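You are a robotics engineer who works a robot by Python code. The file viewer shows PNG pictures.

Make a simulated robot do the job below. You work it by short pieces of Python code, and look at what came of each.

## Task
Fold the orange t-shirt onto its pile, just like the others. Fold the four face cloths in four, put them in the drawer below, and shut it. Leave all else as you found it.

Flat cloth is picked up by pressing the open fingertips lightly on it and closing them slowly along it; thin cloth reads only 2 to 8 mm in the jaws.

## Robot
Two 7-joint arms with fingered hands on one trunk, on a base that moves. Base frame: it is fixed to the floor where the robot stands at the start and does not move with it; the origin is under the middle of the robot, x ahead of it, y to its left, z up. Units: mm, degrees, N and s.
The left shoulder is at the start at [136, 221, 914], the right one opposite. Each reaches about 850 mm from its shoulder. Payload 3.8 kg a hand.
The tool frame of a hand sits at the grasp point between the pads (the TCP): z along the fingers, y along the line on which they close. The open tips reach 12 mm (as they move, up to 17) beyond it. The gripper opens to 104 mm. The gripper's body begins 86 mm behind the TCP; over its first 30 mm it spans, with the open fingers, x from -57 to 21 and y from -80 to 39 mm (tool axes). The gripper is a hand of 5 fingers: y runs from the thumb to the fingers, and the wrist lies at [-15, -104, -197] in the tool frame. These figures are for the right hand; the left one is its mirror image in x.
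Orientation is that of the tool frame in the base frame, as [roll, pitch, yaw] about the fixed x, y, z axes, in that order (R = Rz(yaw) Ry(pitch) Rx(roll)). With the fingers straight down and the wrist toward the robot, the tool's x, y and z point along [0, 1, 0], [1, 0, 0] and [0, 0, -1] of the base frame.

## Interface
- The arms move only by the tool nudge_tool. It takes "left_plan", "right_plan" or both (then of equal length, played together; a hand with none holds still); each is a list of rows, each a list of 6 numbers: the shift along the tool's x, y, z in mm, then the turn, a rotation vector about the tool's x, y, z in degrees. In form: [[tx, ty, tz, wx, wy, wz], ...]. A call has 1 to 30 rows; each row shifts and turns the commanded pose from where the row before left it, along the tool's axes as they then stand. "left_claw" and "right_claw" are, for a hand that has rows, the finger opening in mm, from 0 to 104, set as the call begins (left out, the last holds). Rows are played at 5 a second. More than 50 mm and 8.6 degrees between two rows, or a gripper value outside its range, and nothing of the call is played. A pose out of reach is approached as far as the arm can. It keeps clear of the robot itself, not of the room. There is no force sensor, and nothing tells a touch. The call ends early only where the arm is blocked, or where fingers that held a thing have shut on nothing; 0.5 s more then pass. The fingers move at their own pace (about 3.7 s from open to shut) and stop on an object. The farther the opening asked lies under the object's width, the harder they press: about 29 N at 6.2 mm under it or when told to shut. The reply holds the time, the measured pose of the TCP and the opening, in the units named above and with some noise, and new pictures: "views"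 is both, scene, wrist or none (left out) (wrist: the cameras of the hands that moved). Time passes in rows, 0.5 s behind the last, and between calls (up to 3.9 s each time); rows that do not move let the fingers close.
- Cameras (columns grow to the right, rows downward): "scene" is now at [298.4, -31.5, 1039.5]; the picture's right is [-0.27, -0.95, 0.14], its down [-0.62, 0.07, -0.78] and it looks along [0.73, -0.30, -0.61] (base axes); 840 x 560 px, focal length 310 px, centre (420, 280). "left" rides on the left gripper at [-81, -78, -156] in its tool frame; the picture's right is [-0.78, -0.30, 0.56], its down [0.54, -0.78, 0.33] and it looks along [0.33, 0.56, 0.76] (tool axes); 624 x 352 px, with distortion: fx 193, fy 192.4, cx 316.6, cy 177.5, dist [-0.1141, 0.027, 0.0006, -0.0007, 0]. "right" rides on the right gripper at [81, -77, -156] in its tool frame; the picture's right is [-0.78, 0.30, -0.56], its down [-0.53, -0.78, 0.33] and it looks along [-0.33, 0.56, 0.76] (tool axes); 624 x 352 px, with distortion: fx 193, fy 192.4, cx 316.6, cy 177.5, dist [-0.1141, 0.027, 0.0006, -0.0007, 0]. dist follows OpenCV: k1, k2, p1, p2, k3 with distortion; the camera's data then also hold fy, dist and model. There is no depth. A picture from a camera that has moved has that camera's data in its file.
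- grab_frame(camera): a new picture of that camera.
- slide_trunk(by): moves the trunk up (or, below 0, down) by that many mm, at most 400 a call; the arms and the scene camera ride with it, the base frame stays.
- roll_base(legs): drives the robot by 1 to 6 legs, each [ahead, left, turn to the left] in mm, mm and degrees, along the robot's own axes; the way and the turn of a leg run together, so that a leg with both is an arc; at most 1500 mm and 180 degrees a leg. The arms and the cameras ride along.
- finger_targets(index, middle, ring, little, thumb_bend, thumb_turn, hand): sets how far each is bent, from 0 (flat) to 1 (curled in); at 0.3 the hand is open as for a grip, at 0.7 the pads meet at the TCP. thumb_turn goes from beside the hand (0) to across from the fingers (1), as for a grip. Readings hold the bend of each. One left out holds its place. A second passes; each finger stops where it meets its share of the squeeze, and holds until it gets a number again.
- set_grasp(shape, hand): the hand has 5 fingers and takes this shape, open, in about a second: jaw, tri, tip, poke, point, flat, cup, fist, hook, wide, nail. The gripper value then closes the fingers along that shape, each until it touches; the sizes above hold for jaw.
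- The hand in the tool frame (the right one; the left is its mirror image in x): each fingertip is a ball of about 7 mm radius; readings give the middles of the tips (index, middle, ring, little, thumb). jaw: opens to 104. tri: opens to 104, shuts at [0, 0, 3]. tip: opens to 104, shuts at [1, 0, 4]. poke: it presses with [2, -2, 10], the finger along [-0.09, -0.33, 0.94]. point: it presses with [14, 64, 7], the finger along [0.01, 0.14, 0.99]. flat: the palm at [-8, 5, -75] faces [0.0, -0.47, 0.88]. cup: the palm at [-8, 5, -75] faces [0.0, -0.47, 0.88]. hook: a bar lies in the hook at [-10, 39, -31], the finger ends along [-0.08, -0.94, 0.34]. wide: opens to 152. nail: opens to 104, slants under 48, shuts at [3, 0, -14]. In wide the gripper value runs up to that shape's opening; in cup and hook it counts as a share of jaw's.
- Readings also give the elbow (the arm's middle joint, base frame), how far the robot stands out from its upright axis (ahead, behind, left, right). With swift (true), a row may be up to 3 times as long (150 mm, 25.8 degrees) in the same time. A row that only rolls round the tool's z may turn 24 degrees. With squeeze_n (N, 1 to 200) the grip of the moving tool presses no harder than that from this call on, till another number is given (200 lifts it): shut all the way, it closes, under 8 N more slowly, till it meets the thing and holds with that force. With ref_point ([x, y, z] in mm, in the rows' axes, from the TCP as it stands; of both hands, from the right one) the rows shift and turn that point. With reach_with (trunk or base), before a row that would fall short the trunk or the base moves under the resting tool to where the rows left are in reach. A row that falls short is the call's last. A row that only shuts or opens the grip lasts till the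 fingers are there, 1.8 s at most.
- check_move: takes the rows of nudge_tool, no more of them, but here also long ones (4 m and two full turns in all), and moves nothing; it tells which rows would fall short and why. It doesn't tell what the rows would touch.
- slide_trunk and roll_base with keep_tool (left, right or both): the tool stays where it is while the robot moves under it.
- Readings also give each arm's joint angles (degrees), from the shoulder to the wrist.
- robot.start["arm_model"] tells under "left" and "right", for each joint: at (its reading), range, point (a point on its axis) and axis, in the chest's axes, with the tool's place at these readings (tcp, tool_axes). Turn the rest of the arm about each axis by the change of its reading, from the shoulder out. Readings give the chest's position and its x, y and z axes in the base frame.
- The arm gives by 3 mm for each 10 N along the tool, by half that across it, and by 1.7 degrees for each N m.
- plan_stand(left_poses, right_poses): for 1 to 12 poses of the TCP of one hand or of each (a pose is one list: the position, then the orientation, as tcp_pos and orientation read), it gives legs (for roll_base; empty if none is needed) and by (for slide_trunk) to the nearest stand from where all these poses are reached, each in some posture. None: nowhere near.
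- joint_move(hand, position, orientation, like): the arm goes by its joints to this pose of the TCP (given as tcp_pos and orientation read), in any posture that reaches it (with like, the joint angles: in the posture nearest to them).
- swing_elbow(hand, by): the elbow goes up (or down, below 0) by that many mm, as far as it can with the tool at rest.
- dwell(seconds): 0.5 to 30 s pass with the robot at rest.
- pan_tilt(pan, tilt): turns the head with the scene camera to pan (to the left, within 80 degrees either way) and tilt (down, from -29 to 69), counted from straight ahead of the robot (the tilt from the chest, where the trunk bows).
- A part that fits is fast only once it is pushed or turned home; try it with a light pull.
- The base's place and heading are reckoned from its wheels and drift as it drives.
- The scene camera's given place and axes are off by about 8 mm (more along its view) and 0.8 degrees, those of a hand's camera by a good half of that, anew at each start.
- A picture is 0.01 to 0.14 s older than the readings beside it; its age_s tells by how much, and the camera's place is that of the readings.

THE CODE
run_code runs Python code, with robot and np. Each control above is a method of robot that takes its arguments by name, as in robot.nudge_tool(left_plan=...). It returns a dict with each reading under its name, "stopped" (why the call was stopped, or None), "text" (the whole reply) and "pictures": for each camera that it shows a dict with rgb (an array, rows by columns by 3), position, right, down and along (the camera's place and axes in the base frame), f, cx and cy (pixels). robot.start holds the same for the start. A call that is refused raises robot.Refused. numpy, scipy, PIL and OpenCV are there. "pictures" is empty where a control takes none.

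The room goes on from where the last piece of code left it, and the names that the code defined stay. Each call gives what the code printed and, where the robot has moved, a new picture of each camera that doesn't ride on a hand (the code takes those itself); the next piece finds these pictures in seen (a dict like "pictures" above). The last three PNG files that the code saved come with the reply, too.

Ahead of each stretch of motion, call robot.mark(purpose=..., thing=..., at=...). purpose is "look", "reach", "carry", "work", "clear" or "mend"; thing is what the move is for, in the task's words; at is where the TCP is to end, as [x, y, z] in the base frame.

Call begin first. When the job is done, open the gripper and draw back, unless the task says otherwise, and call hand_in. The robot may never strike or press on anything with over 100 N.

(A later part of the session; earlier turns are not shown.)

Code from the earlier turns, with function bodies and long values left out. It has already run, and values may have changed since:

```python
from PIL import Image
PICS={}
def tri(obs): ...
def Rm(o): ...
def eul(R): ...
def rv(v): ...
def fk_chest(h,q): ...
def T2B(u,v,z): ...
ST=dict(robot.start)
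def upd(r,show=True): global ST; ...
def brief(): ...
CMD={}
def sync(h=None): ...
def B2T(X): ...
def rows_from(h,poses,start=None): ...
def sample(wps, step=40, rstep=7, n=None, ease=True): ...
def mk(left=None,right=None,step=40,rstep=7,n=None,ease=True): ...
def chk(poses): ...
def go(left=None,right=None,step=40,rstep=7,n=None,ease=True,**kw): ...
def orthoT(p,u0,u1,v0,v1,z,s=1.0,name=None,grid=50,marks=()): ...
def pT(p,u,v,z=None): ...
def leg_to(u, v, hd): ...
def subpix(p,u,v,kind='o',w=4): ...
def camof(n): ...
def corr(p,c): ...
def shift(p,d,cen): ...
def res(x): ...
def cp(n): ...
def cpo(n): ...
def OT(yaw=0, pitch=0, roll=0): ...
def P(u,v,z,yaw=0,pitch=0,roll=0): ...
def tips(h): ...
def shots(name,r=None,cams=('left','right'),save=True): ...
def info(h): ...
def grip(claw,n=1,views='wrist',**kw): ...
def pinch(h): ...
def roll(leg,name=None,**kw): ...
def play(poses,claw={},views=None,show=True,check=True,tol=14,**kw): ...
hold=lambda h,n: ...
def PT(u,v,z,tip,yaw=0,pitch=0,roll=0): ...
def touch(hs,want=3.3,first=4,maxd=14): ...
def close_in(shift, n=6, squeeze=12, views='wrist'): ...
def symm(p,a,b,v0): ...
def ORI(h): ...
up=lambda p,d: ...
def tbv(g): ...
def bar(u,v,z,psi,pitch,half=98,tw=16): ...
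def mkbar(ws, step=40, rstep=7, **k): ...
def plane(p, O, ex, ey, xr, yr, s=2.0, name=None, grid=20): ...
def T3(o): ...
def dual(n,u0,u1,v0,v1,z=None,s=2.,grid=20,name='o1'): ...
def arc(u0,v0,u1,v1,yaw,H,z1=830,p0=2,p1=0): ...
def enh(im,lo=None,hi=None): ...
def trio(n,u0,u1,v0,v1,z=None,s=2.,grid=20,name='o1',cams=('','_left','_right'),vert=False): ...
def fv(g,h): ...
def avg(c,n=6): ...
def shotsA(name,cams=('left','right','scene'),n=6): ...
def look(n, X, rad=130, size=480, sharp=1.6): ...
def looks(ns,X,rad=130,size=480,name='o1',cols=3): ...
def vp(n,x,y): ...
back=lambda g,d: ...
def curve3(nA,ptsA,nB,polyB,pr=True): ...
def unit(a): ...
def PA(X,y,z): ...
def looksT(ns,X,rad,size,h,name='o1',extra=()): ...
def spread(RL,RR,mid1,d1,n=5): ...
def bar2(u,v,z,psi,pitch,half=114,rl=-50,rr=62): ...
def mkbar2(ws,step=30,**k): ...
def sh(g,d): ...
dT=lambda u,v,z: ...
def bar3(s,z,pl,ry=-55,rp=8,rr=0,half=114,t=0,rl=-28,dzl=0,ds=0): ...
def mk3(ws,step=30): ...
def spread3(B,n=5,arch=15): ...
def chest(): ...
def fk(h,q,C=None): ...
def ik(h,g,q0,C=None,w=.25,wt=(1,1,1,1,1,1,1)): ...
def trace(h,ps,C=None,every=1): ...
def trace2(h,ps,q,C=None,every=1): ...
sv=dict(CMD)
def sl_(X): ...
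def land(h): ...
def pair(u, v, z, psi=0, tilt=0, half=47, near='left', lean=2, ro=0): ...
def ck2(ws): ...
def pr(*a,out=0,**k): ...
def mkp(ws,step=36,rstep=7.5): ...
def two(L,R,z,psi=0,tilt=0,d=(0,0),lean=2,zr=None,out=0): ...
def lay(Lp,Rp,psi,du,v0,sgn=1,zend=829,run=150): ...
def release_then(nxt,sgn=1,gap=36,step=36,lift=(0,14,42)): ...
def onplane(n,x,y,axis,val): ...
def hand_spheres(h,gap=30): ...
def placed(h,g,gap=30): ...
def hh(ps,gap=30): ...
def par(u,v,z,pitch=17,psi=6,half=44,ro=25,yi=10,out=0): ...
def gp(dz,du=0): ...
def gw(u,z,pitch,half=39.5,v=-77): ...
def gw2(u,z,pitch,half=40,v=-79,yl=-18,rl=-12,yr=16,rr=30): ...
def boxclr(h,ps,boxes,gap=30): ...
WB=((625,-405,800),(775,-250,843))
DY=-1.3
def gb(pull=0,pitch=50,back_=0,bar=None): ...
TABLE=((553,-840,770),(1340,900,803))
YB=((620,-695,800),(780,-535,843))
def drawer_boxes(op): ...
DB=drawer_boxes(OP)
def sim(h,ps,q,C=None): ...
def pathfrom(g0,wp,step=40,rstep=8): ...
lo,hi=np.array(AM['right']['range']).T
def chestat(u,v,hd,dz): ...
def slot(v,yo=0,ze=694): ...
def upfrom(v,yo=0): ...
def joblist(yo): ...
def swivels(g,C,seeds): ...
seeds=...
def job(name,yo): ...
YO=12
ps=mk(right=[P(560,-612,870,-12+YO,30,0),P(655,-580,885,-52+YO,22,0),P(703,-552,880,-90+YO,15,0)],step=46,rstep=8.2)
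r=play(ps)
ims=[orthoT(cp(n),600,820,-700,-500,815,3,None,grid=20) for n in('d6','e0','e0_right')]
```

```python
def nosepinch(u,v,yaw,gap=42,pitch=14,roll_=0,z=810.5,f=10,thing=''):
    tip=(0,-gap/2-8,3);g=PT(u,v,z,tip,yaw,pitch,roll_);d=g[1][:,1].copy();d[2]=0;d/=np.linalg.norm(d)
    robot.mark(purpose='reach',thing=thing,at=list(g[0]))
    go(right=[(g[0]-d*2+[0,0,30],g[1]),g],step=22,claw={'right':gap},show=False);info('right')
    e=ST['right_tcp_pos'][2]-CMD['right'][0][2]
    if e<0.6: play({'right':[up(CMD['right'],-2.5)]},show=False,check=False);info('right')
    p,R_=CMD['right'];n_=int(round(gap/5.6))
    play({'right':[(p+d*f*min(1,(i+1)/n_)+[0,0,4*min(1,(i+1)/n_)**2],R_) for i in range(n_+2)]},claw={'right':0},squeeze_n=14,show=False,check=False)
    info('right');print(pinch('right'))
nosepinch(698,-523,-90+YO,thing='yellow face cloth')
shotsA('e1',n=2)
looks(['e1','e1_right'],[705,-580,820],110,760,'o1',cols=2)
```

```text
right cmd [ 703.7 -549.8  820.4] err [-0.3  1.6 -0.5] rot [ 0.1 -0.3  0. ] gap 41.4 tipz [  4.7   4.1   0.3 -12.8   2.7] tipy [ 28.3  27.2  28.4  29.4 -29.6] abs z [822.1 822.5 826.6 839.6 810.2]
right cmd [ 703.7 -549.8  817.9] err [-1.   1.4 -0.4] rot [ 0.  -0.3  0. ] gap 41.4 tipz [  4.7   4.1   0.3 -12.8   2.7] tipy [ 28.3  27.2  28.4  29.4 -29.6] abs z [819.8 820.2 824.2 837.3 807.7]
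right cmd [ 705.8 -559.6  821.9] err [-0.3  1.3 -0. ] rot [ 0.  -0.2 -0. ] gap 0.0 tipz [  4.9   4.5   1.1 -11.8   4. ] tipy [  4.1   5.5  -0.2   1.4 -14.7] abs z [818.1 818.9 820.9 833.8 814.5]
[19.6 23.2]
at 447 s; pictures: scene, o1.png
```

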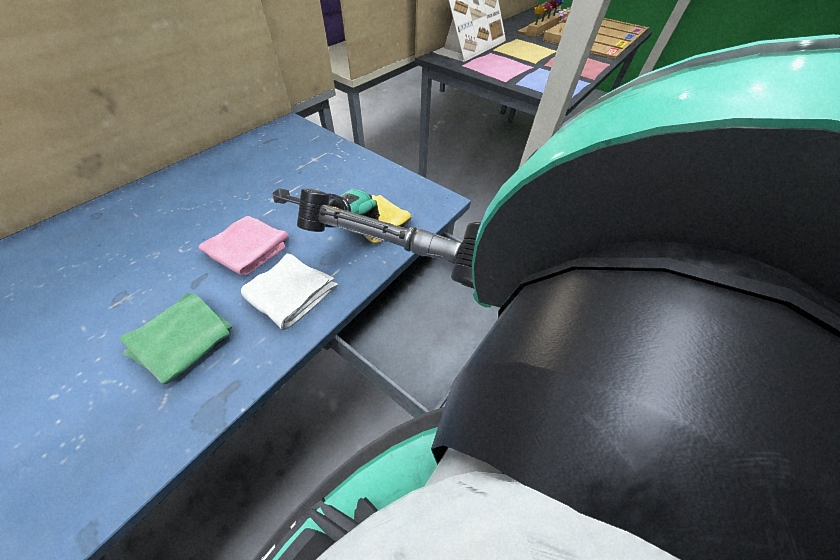

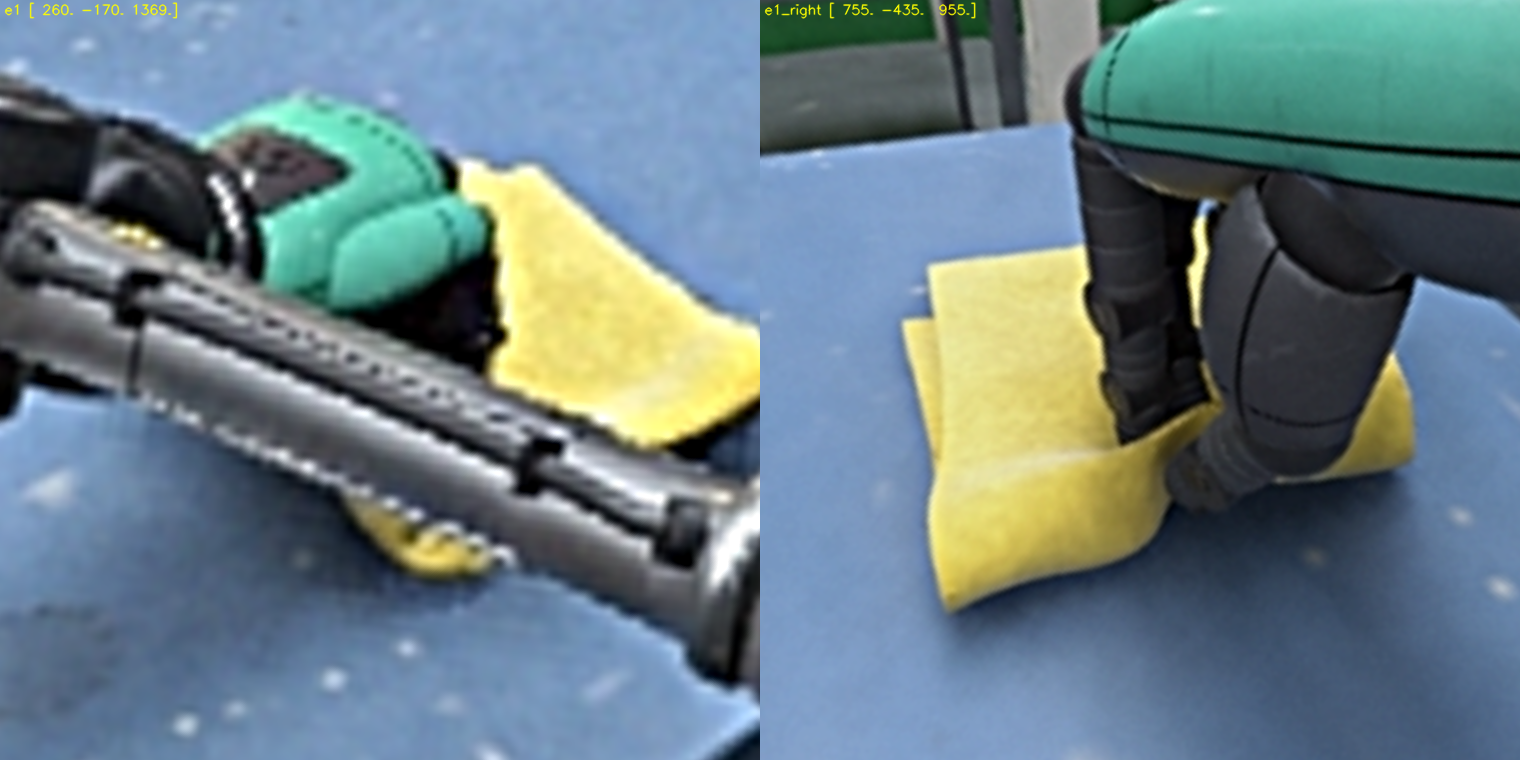

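```python
import inspect
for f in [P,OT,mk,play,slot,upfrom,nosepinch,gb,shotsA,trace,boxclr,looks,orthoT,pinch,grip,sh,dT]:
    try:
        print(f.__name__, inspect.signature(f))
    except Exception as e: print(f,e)
brief()
print(CMD)
shotsA('s0',1)
from PIL import Image
Image.fromarray(PICS['s0']['rgb']).resize((1680,1120),Image.LANCZOS).save('o1.png')
```

```text
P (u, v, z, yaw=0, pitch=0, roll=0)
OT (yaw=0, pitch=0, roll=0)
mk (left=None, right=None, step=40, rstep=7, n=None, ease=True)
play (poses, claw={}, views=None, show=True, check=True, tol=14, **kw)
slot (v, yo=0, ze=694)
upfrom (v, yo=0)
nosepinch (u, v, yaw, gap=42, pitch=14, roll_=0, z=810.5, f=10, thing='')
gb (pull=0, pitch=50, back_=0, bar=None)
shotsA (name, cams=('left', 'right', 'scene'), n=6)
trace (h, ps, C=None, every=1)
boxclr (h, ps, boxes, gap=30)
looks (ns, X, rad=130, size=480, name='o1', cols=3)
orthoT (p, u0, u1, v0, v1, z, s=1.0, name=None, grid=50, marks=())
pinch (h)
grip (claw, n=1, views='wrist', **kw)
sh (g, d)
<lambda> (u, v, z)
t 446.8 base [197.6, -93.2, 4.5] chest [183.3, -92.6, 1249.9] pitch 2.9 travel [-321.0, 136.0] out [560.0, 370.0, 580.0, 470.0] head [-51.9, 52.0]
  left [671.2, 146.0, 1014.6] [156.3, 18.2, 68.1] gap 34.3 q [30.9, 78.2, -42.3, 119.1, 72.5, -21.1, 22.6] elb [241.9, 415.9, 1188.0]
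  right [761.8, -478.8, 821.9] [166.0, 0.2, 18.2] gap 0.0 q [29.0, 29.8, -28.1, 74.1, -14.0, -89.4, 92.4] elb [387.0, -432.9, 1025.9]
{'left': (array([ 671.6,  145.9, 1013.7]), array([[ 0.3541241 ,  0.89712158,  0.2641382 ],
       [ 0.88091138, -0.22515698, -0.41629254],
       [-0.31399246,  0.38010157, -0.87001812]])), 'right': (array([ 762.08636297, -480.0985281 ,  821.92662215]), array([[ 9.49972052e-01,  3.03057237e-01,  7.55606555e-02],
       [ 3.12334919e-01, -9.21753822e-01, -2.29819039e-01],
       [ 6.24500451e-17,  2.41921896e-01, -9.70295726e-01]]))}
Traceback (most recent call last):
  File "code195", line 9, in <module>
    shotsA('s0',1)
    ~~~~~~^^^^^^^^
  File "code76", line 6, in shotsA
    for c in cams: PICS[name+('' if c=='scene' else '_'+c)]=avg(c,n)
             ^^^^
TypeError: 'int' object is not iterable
at 447 s; pictures: none, as the robot has not moved
```

```python
from PIL import Image
shotsA('s0')
Image.fromarray(np.clip(PICS['s0']['rgb'],0,255).astype(np.uint8)).resize((1680,1120),Image.LANCZOS).save('o1.png')
Image.fromarray(np.clip(PICS['s0_right']['rgb'],0,255).astype(np.uint8)).resize((1248,704),Image.LANCZOS).save('o2.png')
for w in slot(-620,12): print(np.round(B2T(w[0]),1), np.round(w[1][:,2],2))
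for w in upfrom(-620,12): print(np.round(B2T(w[0]),1), np.round(w[1][:,2],2))
print(DB)
```

```text
[ 572. -620.  838.] [ 0.54  0.16 -0.83]
[ 515. -620.  815.] [ 0.51  0.15 -0.85]
[ 495. -620.  760.] [ 0.43  0.13 -0.89]
[ 490. -620.  712.] [ 0.36  0.11 -0.93]
[ 420. -620.  694.] [ 0.2   0.06 -0.98]
[ 425. -620.  770.] [ 0.39  0.12 -0.91]
[ 540. -605.  870.] [ 0.52  0.09 -0.85]
[((279, -750, 640), (297, -290, 767)), ((297, -732, 650), (309, -312, 757)), ((309, -322, 650), (900, -312, 757)), ((309, -732, 650), (900, -720, 757))]
at 447 s; pictures: o1.png, o2.png
```

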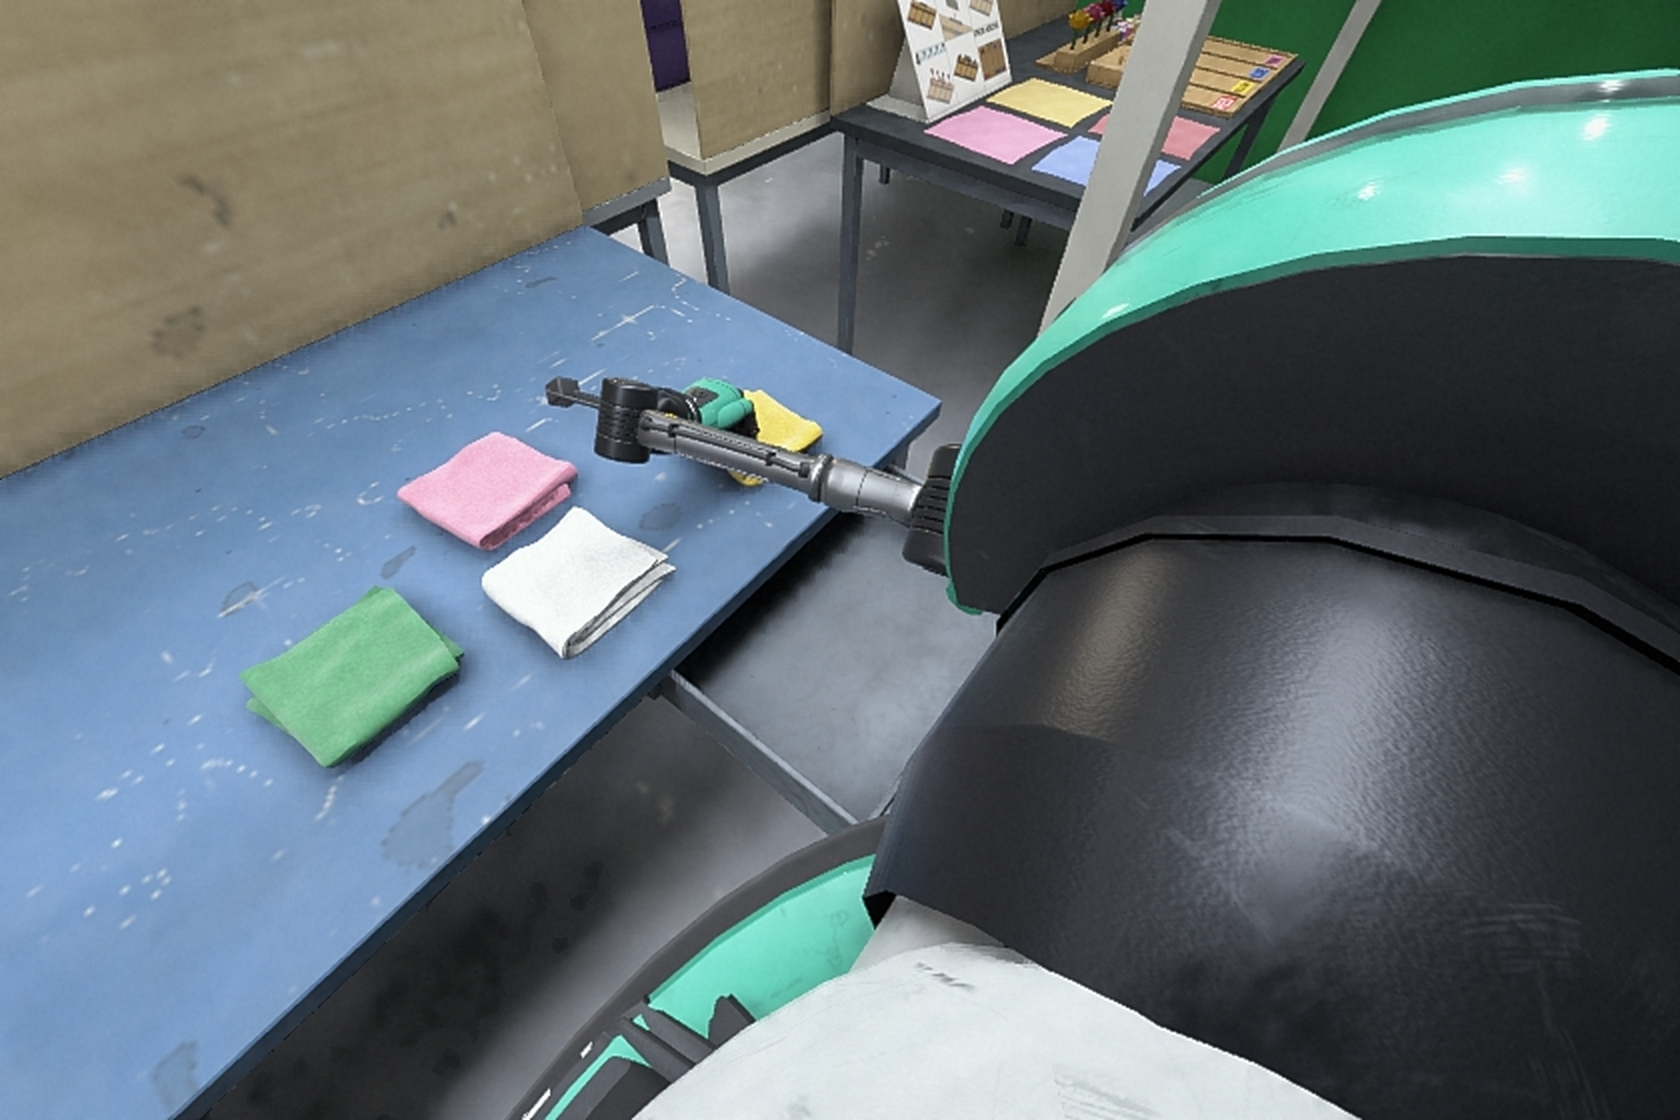

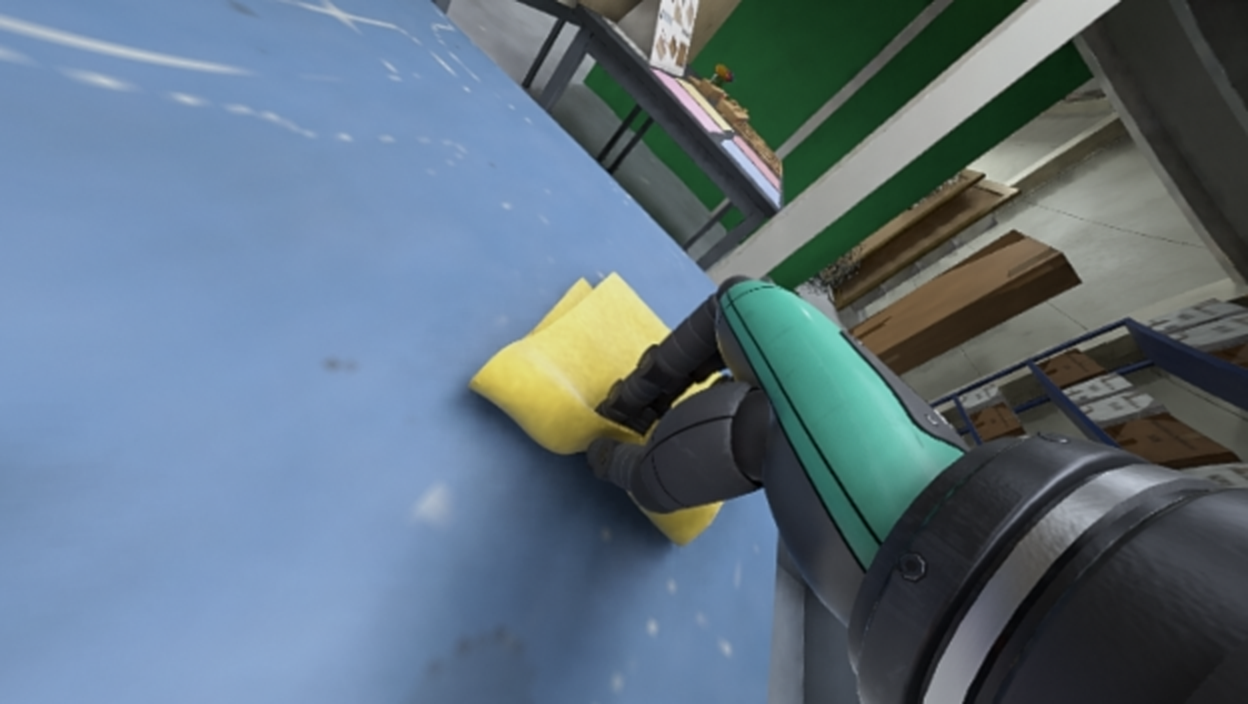

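```python
wp1=[P(665,-572,834,-52+YO,26), P(615,-604,837,-16+YO,32), slot(-620,YO)[0]]
ps=mk(right=wp1,step=18,rstep=6)
print(type(ps), len(ps['right']))
trace('right',ps['right'],every=2)
print(pinch('right'))
```

```text
<class 'dict'> 17
1 [ 703. -560.  823.] [ 27.  31. -28.  77. -14. -88.  92.] 0.0 elb [ 329. -479. 1025.]
3 [ 694. -562.  827.] [ 20.  38. -29.  86. -14. -82.  90.] 0.0 elb [ 295. -506. 1028.]
5 [ 682. -565.  831.] [ 13.  46. -29.  94. -14. -73.  90.] 0.0 elb [ 261. -536. 1043.]
7 [ 668. -571.  834.] [  5.  55. -29. 100. -16. -62.  93.] 0.0 elb [ 231. -565. 1069.]
9 [ 655. -578.  835.] [ -3.  64. -27. 102. -21. -49.  99.] 0.0 elb [ 209. -590. 1105.]
11 [ 640. -588.  836.] [-13.  72. -23. 102. -33. -35. 113.] 0.1 elb [ 194. -608. 1142.]
13 [ 622. -600.  837.] [-27.  76. -13.  98. -62. -24. 139.] 0.4 elb [ 182. -615. 1166.]
15 [ 595. -612.  838.] [-33.  86. -17.  95. -91. -32. 172.] 6.8 elb [ 202. -625. 1210.]
17 [ 572. -620.  838.] [-37.  94. -21.  96. -90. -42. 172.] 23.2 elb [ 221. -627. 1236.]
[19.6 23.2]
at 447 s; pictures: none, as the robot has not moved
```

```python
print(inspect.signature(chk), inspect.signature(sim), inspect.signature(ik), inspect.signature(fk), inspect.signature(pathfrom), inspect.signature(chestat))
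wpall=[P(665,-572,834,-52+YO,26), P(615,-604,837,-16+YO,32)]+slot(-620,YO)
ps=mk(right=wpall,step=30,rstep=8)
print(len(ps['right']))
r=chk(ps)
print(r if not isinstance(r,dict) else r.get('text'))
for j in robot.start['arm_model']['right']['joints'] if 'joints' in robot.start['arm_model']['right'] else []: print(j)
print(robot.start['arm_model']['right'])
```

```text
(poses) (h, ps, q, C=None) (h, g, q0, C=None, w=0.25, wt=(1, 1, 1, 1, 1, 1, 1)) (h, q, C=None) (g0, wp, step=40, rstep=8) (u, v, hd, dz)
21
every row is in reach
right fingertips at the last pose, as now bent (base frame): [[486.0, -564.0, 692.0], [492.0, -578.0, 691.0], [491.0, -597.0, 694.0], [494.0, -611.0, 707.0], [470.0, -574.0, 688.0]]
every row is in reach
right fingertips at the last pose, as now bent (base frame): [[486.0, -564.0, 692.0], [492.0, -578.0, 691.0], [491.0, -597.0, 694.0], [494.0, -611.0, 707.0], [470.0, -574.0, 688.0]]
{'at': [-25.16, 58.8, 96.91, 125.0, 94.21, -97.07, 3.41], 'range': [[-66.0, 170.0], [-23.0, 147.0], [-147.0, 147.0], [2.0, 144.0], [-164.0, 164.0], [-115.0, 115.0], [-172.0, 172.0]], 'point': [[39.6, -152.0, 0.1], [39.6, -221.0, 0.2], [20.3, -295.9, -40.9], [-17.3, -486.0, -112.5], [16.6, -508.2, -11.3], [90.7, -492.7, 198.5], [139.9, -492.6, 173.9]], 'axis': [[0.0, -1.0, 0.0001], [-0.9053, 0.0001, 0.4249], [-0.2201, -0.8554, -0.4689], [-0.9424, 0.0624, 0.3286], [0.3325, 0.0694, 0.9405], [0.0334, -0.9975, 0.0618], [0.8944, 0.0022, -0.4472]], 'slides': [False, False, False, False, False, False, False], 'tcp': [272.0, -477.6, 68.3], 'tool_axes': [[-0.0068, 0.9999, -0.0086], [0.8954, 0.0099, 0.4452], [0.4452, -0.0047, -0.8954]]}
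at 447 s; pictures: scene
```

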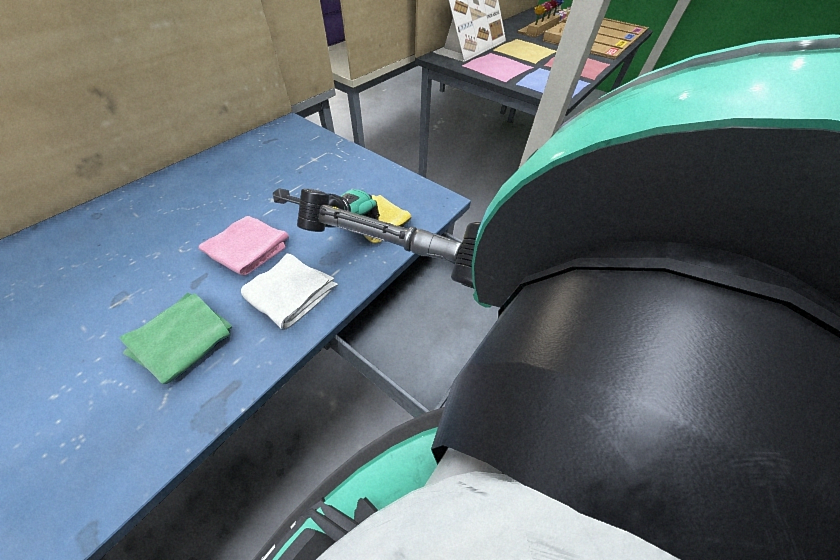

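```python
robot.mark(purpose='carry',thing='yellow face cloth',at=list(T2B([420,-620,694])))
ps=mk(right=[P(665,-572,834,-52+YO,24), P(615,-604,837,-16+YO,28)],step=16,rstep=5.5)
print(len(ps['right']))
r=play(ps)
print(pinch('right'))
shotsA('y1')
def sv(n,o,s=2):
    im=Image.fromarray(np.clip(PICS[n]['rgb'],0,255).astype(np.uint8)); im.resize((int(im.width*s),int(im.height*s)),Image.LANCZOS).save(o+'.png')
sv('y1_right','o2'); looks(['y1'],[660,-580,810],220,900,'o1',1)
```

```text
Traceback (most recent call last):
  File "code199", line 2, in <module>
    robot.mark(purpose='carry',thing='yellow face cloth',at=list(T2B([420,-620,694])))
                                                                 ~~~^^^^^^^^^^^^^^^^
TypeError: T2B() missing 2 required positional arguments: 'v' and 'z'
at 447 s; pictures: none, as the robot has not moved
```

```python
def MK(p,t,u,v,z): robot.mark(purpose=p,thing=t,at=[float(x) for x in T2B(u,v,z)])
def sv(n,o,s=2):
    im=Image.fromarray(np.clip(PICS[n]['rgb'],0,255).astype(np.uint8)); im.resize((int(im.width*s),int(im.height*s)),Image.LANCZOS).save(o+'.png')
MK('carry','yellow face cloth',420,-620,694)
ps=mk(right=[P(665,-572,834,-52+YO,24), P(615,-604,837,-16+YO,28)],step=16,rstep=5.5)
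print(len(ps['right']))
r=play(ps)
print(pinch('right'))
shotsA('y1')
sv('y1_right','o2'); looks(['y1'],[660,-580,810],220,900,'o1',1)
```

```text
16
right T [ 614.7 -602.9  836.3] err [-0.4  1.  -0.7] rot 0.5 gap 0.0 q [-34.  73.  -1.  98. -65. -14. 138.] elb [ 168. -613. 1162.] t 450.7
[19.8 25.3]
at 451 s; pictures: scene, o2.png, o1.png
```

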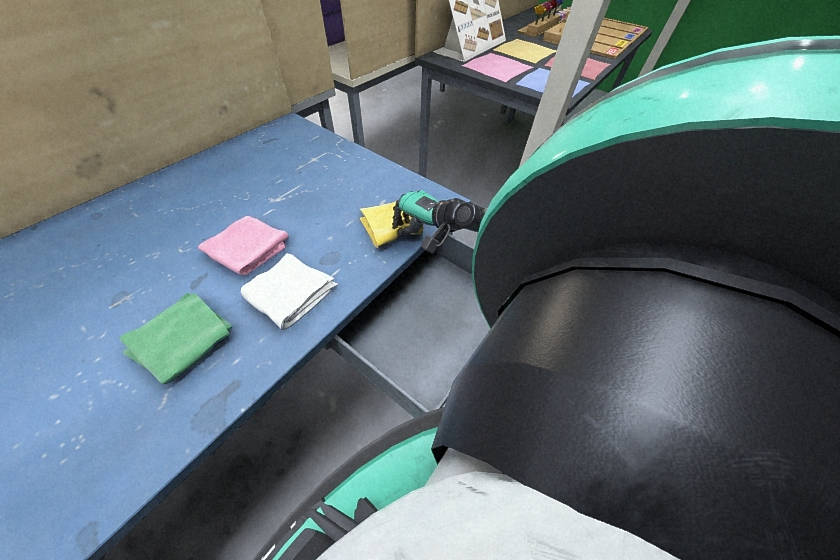

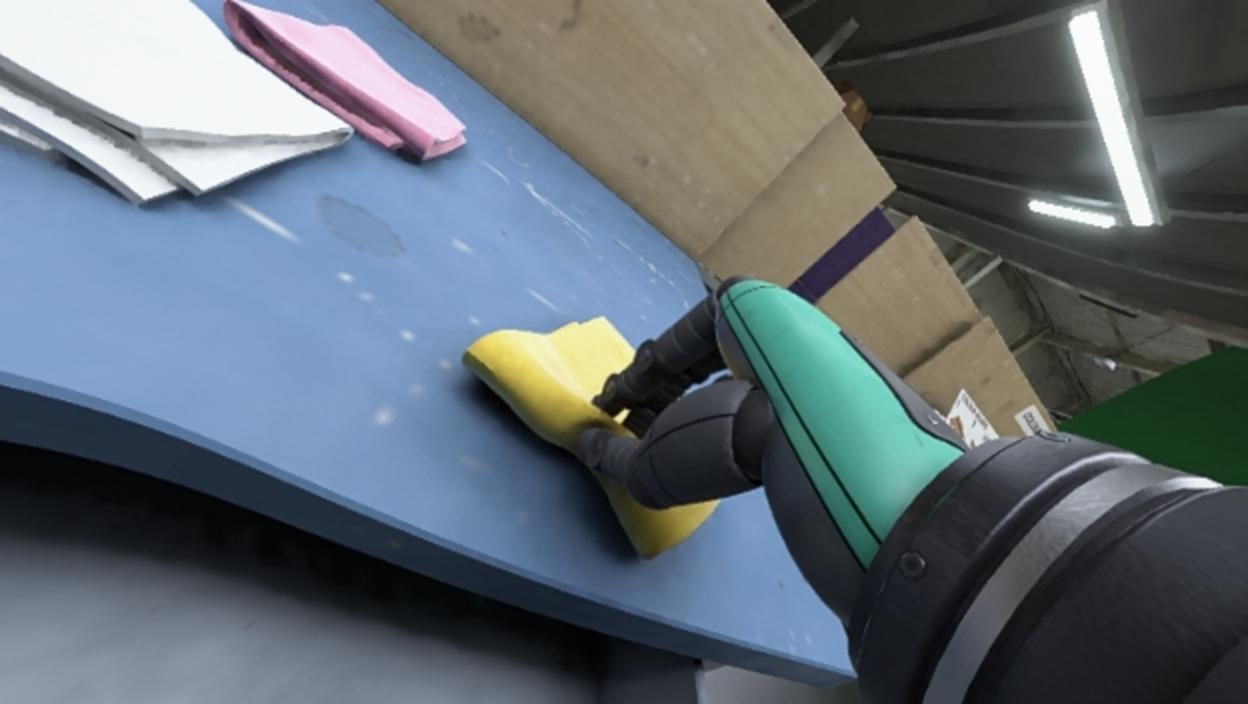

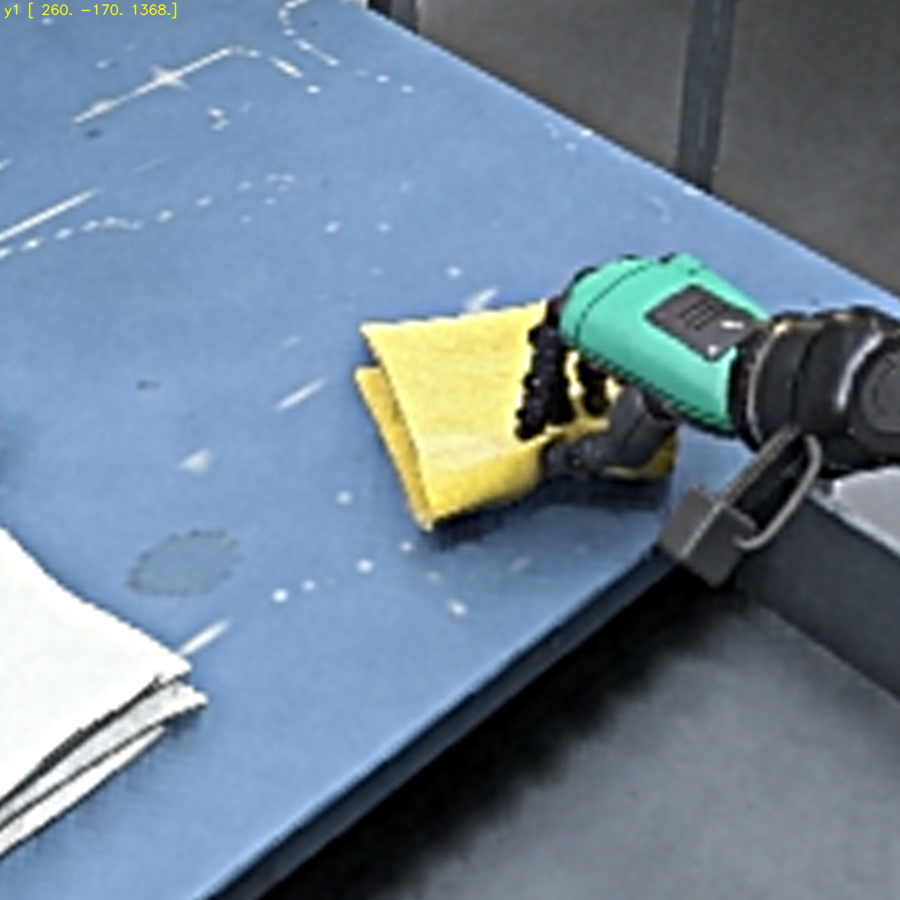

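```python
orthoT(cp('y1'),480,820,-780,-420,818,2.5,'o1',50)
wp=[P(572,-620,838,YO,30),P(515,-620,815,YO,28),P(495,-620,760,YO,24),P(490,-620,712,YO,20),P(420,-620,694,YO,12)]
ps=mk(right=wp,step=18,rstep=6)
trace('right',ps['right'],every=2)
print(boxclr('right',ps['right'],DB+[TABLE],gap=0))
chk(ps)
```

```text
1 [ 608. -608.  837.] [-36.  65.   7.  97. -78.  -6. 143.] 1.9 elb [ 143. -598. 1136.]
3 [ 580. -619.  838.] [-29.  41.  25.  91. -65.  30. 104.] 0.1 elb [ 110. -533. 1054.]
5 [ 545. -621.  833.] [-33.  38.  30.  91. -63.  36.  99.] 0.0 elb [  91. -522. 1054.]
7 [ 515. -620.  815.] [-36.  35.  32.  91. -62.  38.  95.] 0.0 elb [  74. -510. 1052.]
9 [ 501. -620.  785.] [-35.  34.  30.  88. -63.  39.  92.] 0.0 elb [  76. -505. 1047.]
11 [ 494. -620.  748.] [-32.  33.  27.  82. -64.  39.  89.] 0.0 elb [  87. -501. 1037.]
13 [ 490. -620.  713.] [-27.  33.  23.  76. -65.  39.  87.] 0.0 elb [ 103. -500. 1028.]
15 [ 470. -620.  700.] [-30.  34.  22.  76. -67.  37.  90.] 0.0 elb [  95. -504. 1035.]
17 [ 431. -620.  694.] [-36.  34.  24.  80. -68.  36.  91.] 0.0 elb [  72. -503. 1048.]
18 [ 420. -620.  694.] [-38.  34.  24.  81. -68.  36.  91.] 0.0 elb [  65. -503. 1052.]
[20, 20, 20, 20, 18, 18, 22, 26, 29, 28, 25, 24, 25, 30, 43, 40, 37, 30]
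every row is in reach
right fingertips at the last pose, as now bent (base frame): [[486.0, -560.0, 691.0], [491.0, -578.0, 692.0], [492.0, -597.0, 695.0], [495.0, -610.0, 707.0], [469.0, -568.0, 688.0]]
at 451 s; pictures: scene, o1.png
```

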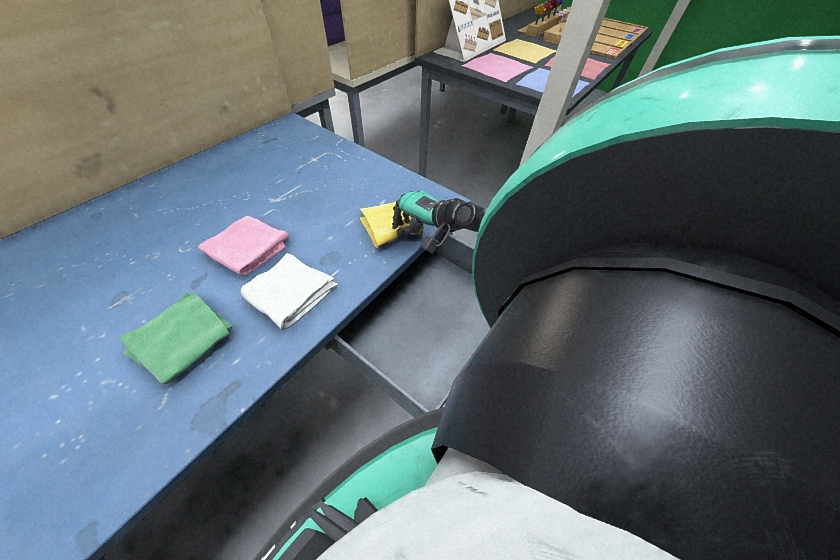

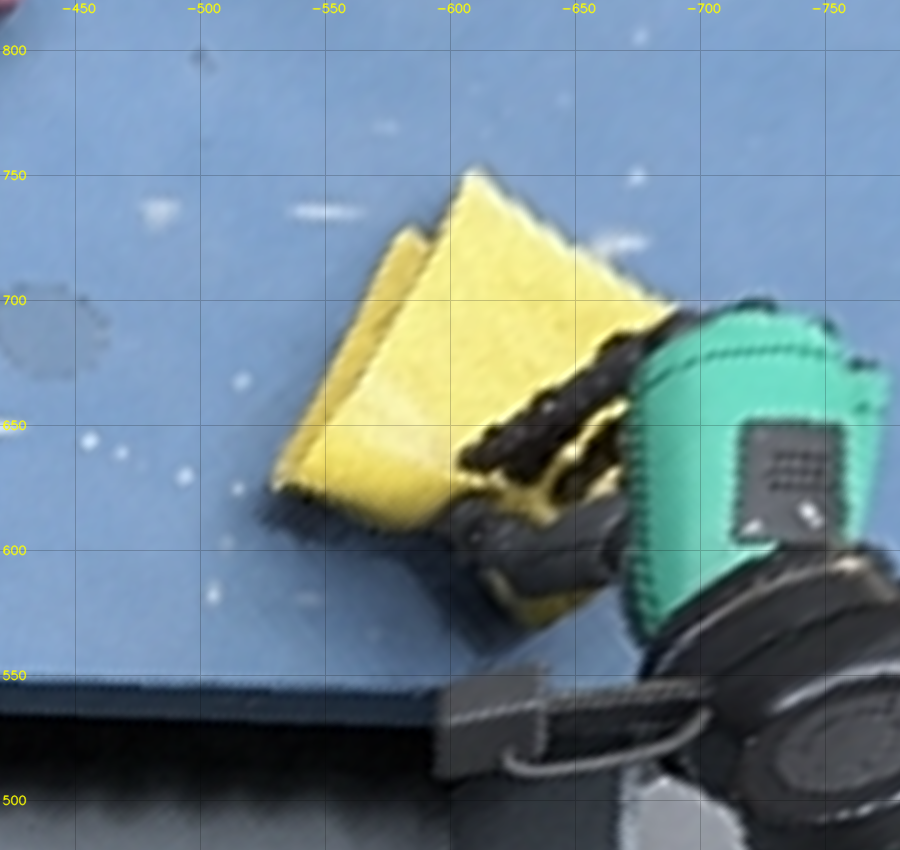

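```python
wp=[P(578,-606,838,19,30),P(520,-606,820,19,28)]
ps=mk(right=wp,step=13,rstep=4.5)
print(boxclr('right',ps['right'],DB+[TABLE],gap=0))
r=play(ps)
print(pinch('right'))
shotsA('y2')
sv('y2_right','o2'); looks(['y2'],[560,-600,800],220,900,'o1',1)
orthoT(cp('y2'),420,760,-780,-420,818,2.5,'o3',50)
```

```text
[20, 20, 20, 20, 20, 20, 20, 18, 16, 16, 17, 19]
right T [ 519.9 -604.8  820.4] err [-0.2  1.2  0.4] rot 0.3 gap 0.0 q [-34.  37.  31.  90. -62.  44.  93.] elb [  85. -518. 1053.] t 453.6
[19.5 24.1]
at 454 s; pictures: scene, o2.png, o1.png, o3.png
```

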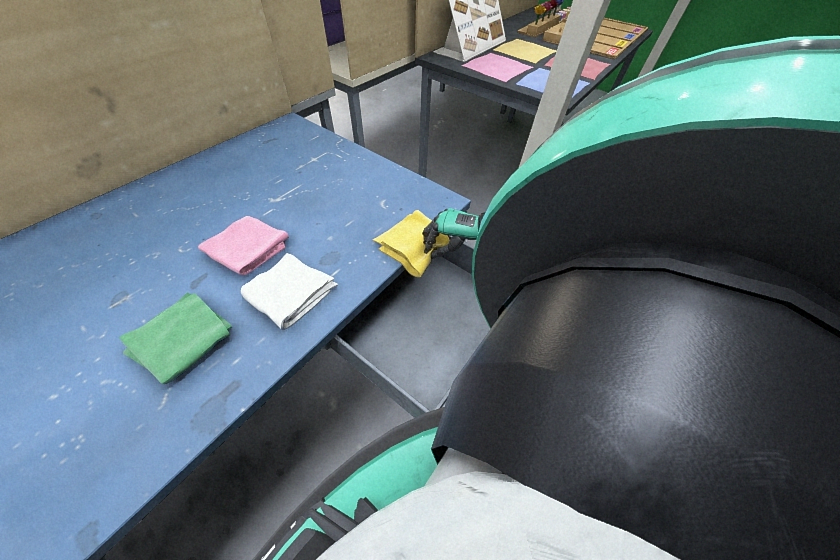

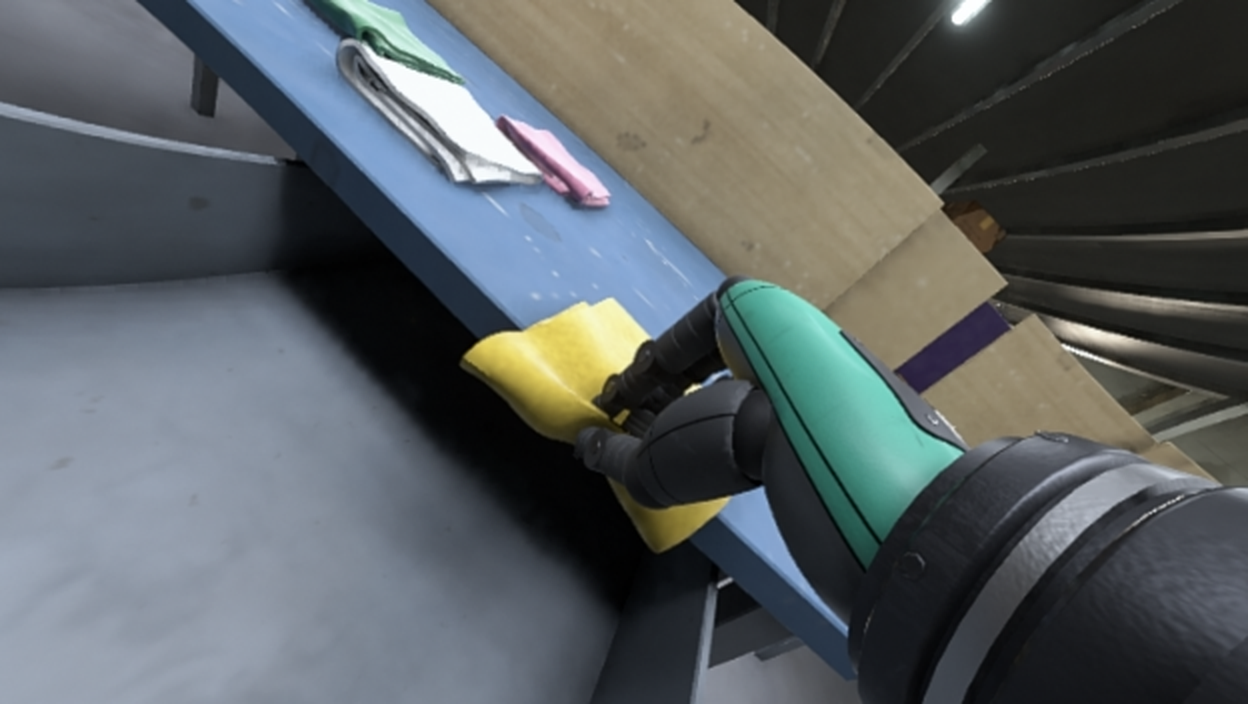

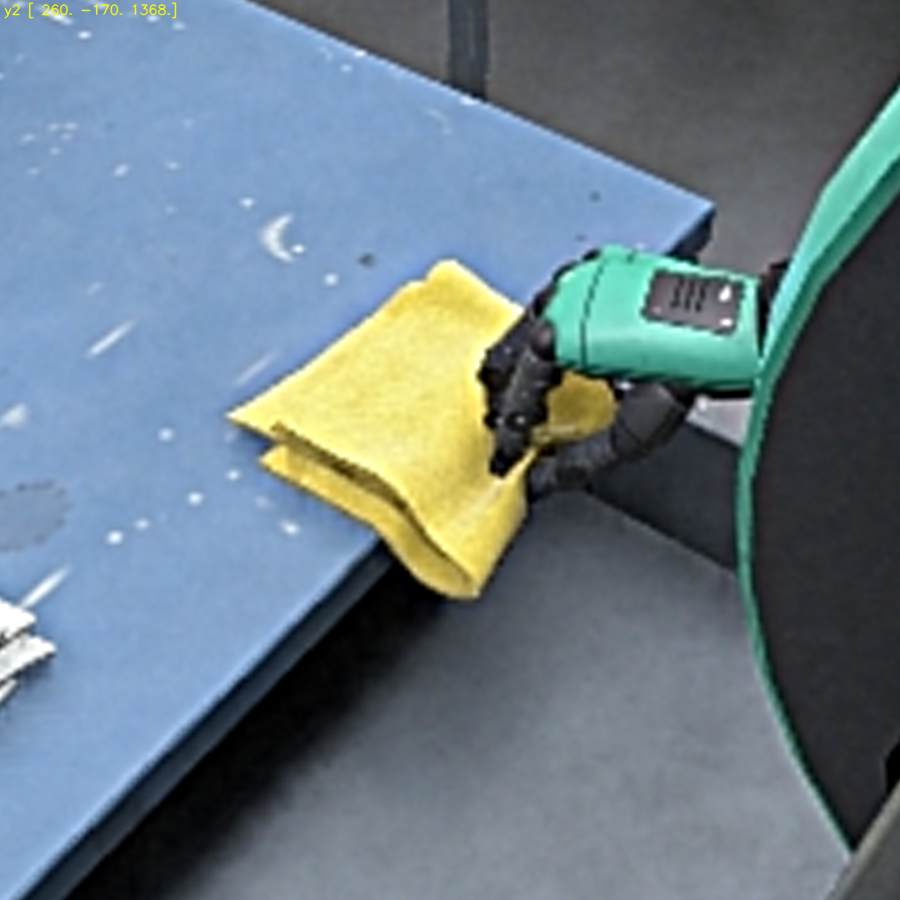

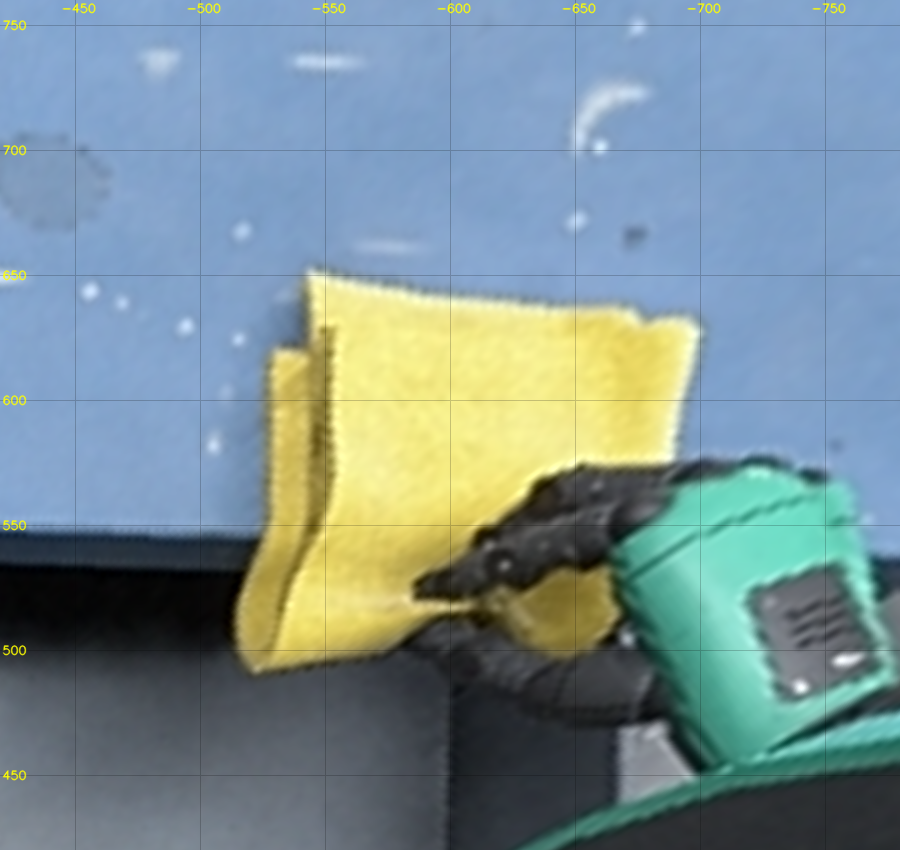

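```python
wp=[P(498,-607,765,17,25),P(486,-608,712,16,20)]
ps=mk(right=wp,step=14,rstep=4.5)
print(boxclr('right',ps['right'],DB+[TABLE],gap=0))
r=play(ps)
print(pinch('right'))
shotsA('y3')
sv('y3_right','o2'); looks(['y3'],[520,-600,740],220,900,'o1',1)
```

```text
[18, 18, 21, 24, 24, 22, 23, 25, 26, 26]
right T [ 484.8 -606.8  712.2] err [-1.3  1.1  0.2] rot 0.5 gap 0.0 q [-28.  33.  23.  76. -66.  42.  86.] elb [ 102. -500. 1029.] t 456.1
[20.1 24.5]
at 456 s; pictures: scene, o2.png, o1.png
```

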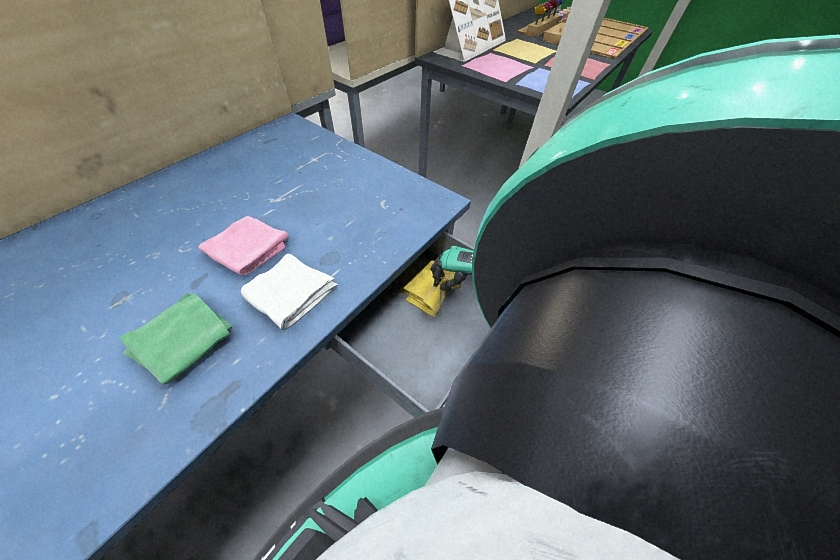

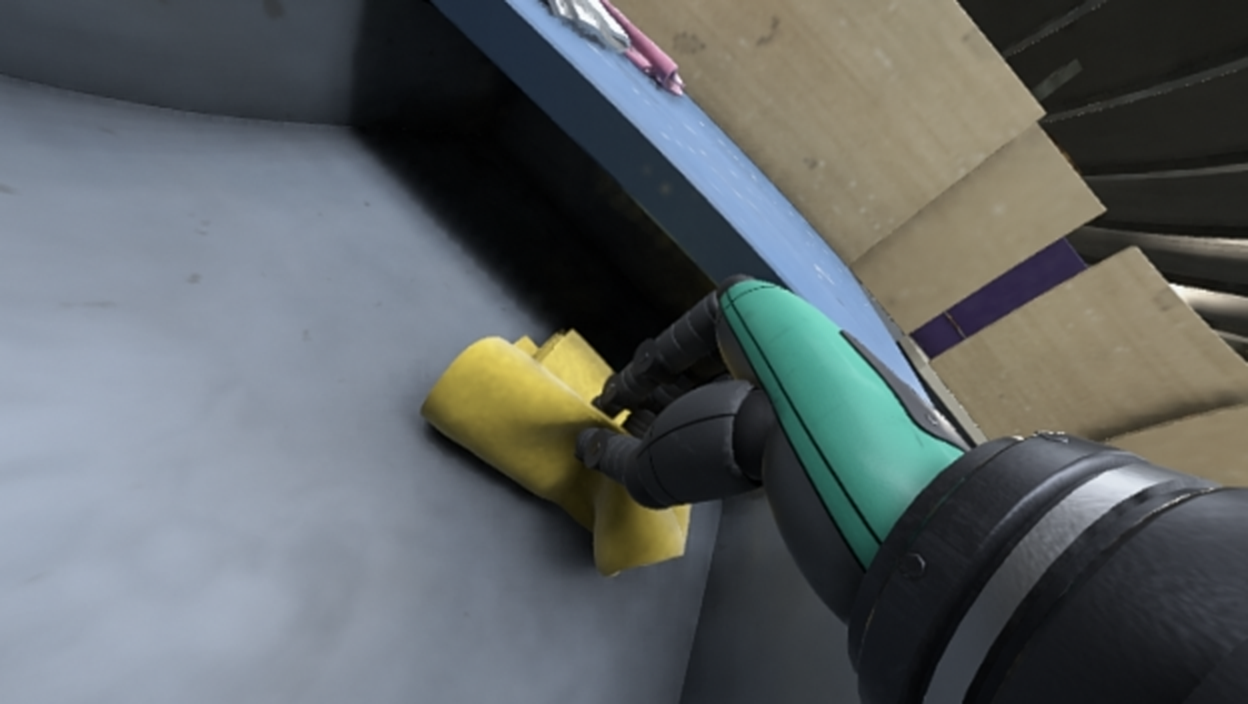

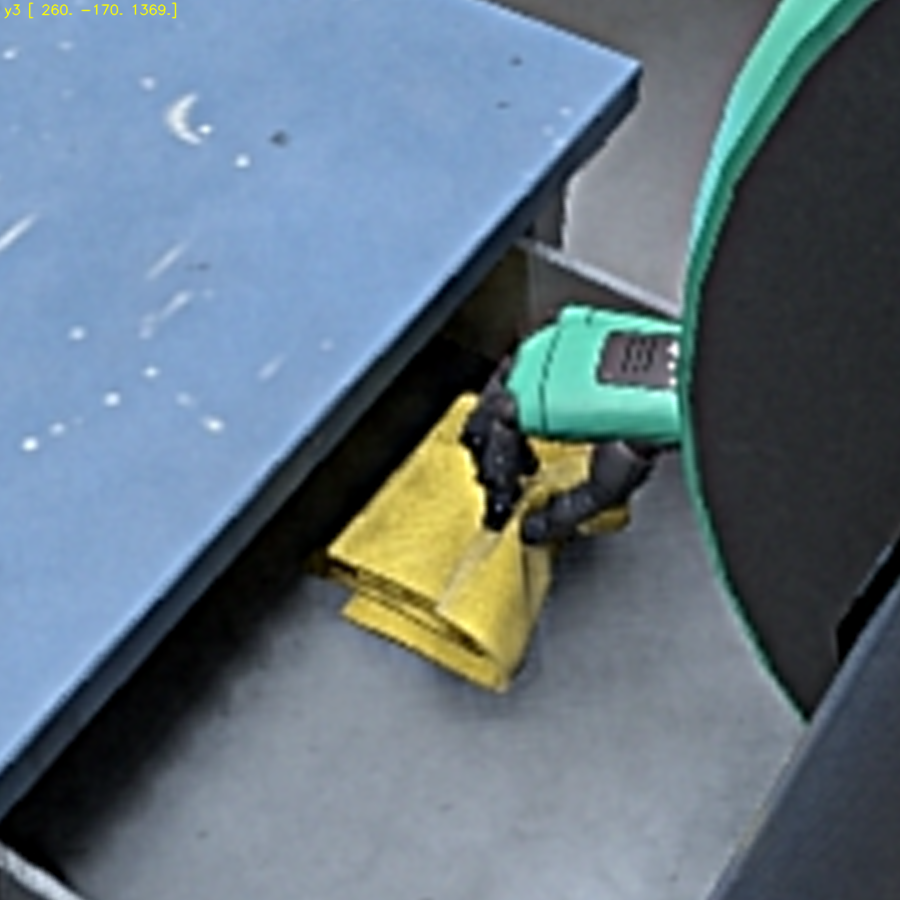

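```python
wp=[P(455,-611,700,16,16),P(422,-612,690,15,12)]
ps=mk(right=wp,step=14,rstep=4.5)
print(boxclr('right',ps['right'],DB+[TABLE],gap=0))
r=play(ps)
print(pinch('right'))
shotsA('y4')
def svb(n,o,s=2,g=0.55):
    a=np.clip(PICS[n]['rgb'],0,255)/255.
    im=Image.fromarray((a**g*255).astype(np.uint8)); im.resize((int(im.width*s),int(im.height*s)),Image.LANCZOS).save(o+'.png')
svb('y4_right','o2'); looks(['y4'],[480,-600,690],200,900,'o1',1)
orthoT(cp('y4'),320,660,-780,-420,672,2.5,'o3',50)
```

```text
[31, 39, 42, 38, 35, 34, 30]
right T [ 420.8 -611.2  690.6] err [-1.2  0.6  0.6] rot 0.3 gap 0.0 q [-37.  34.  23.  80. -68.  38.  90.] elb [  69. -503. 1050.] t 457.8
[18.7 23.2]
at 458 s; pictures: scene, o2.png, o1.png, o3.png
```

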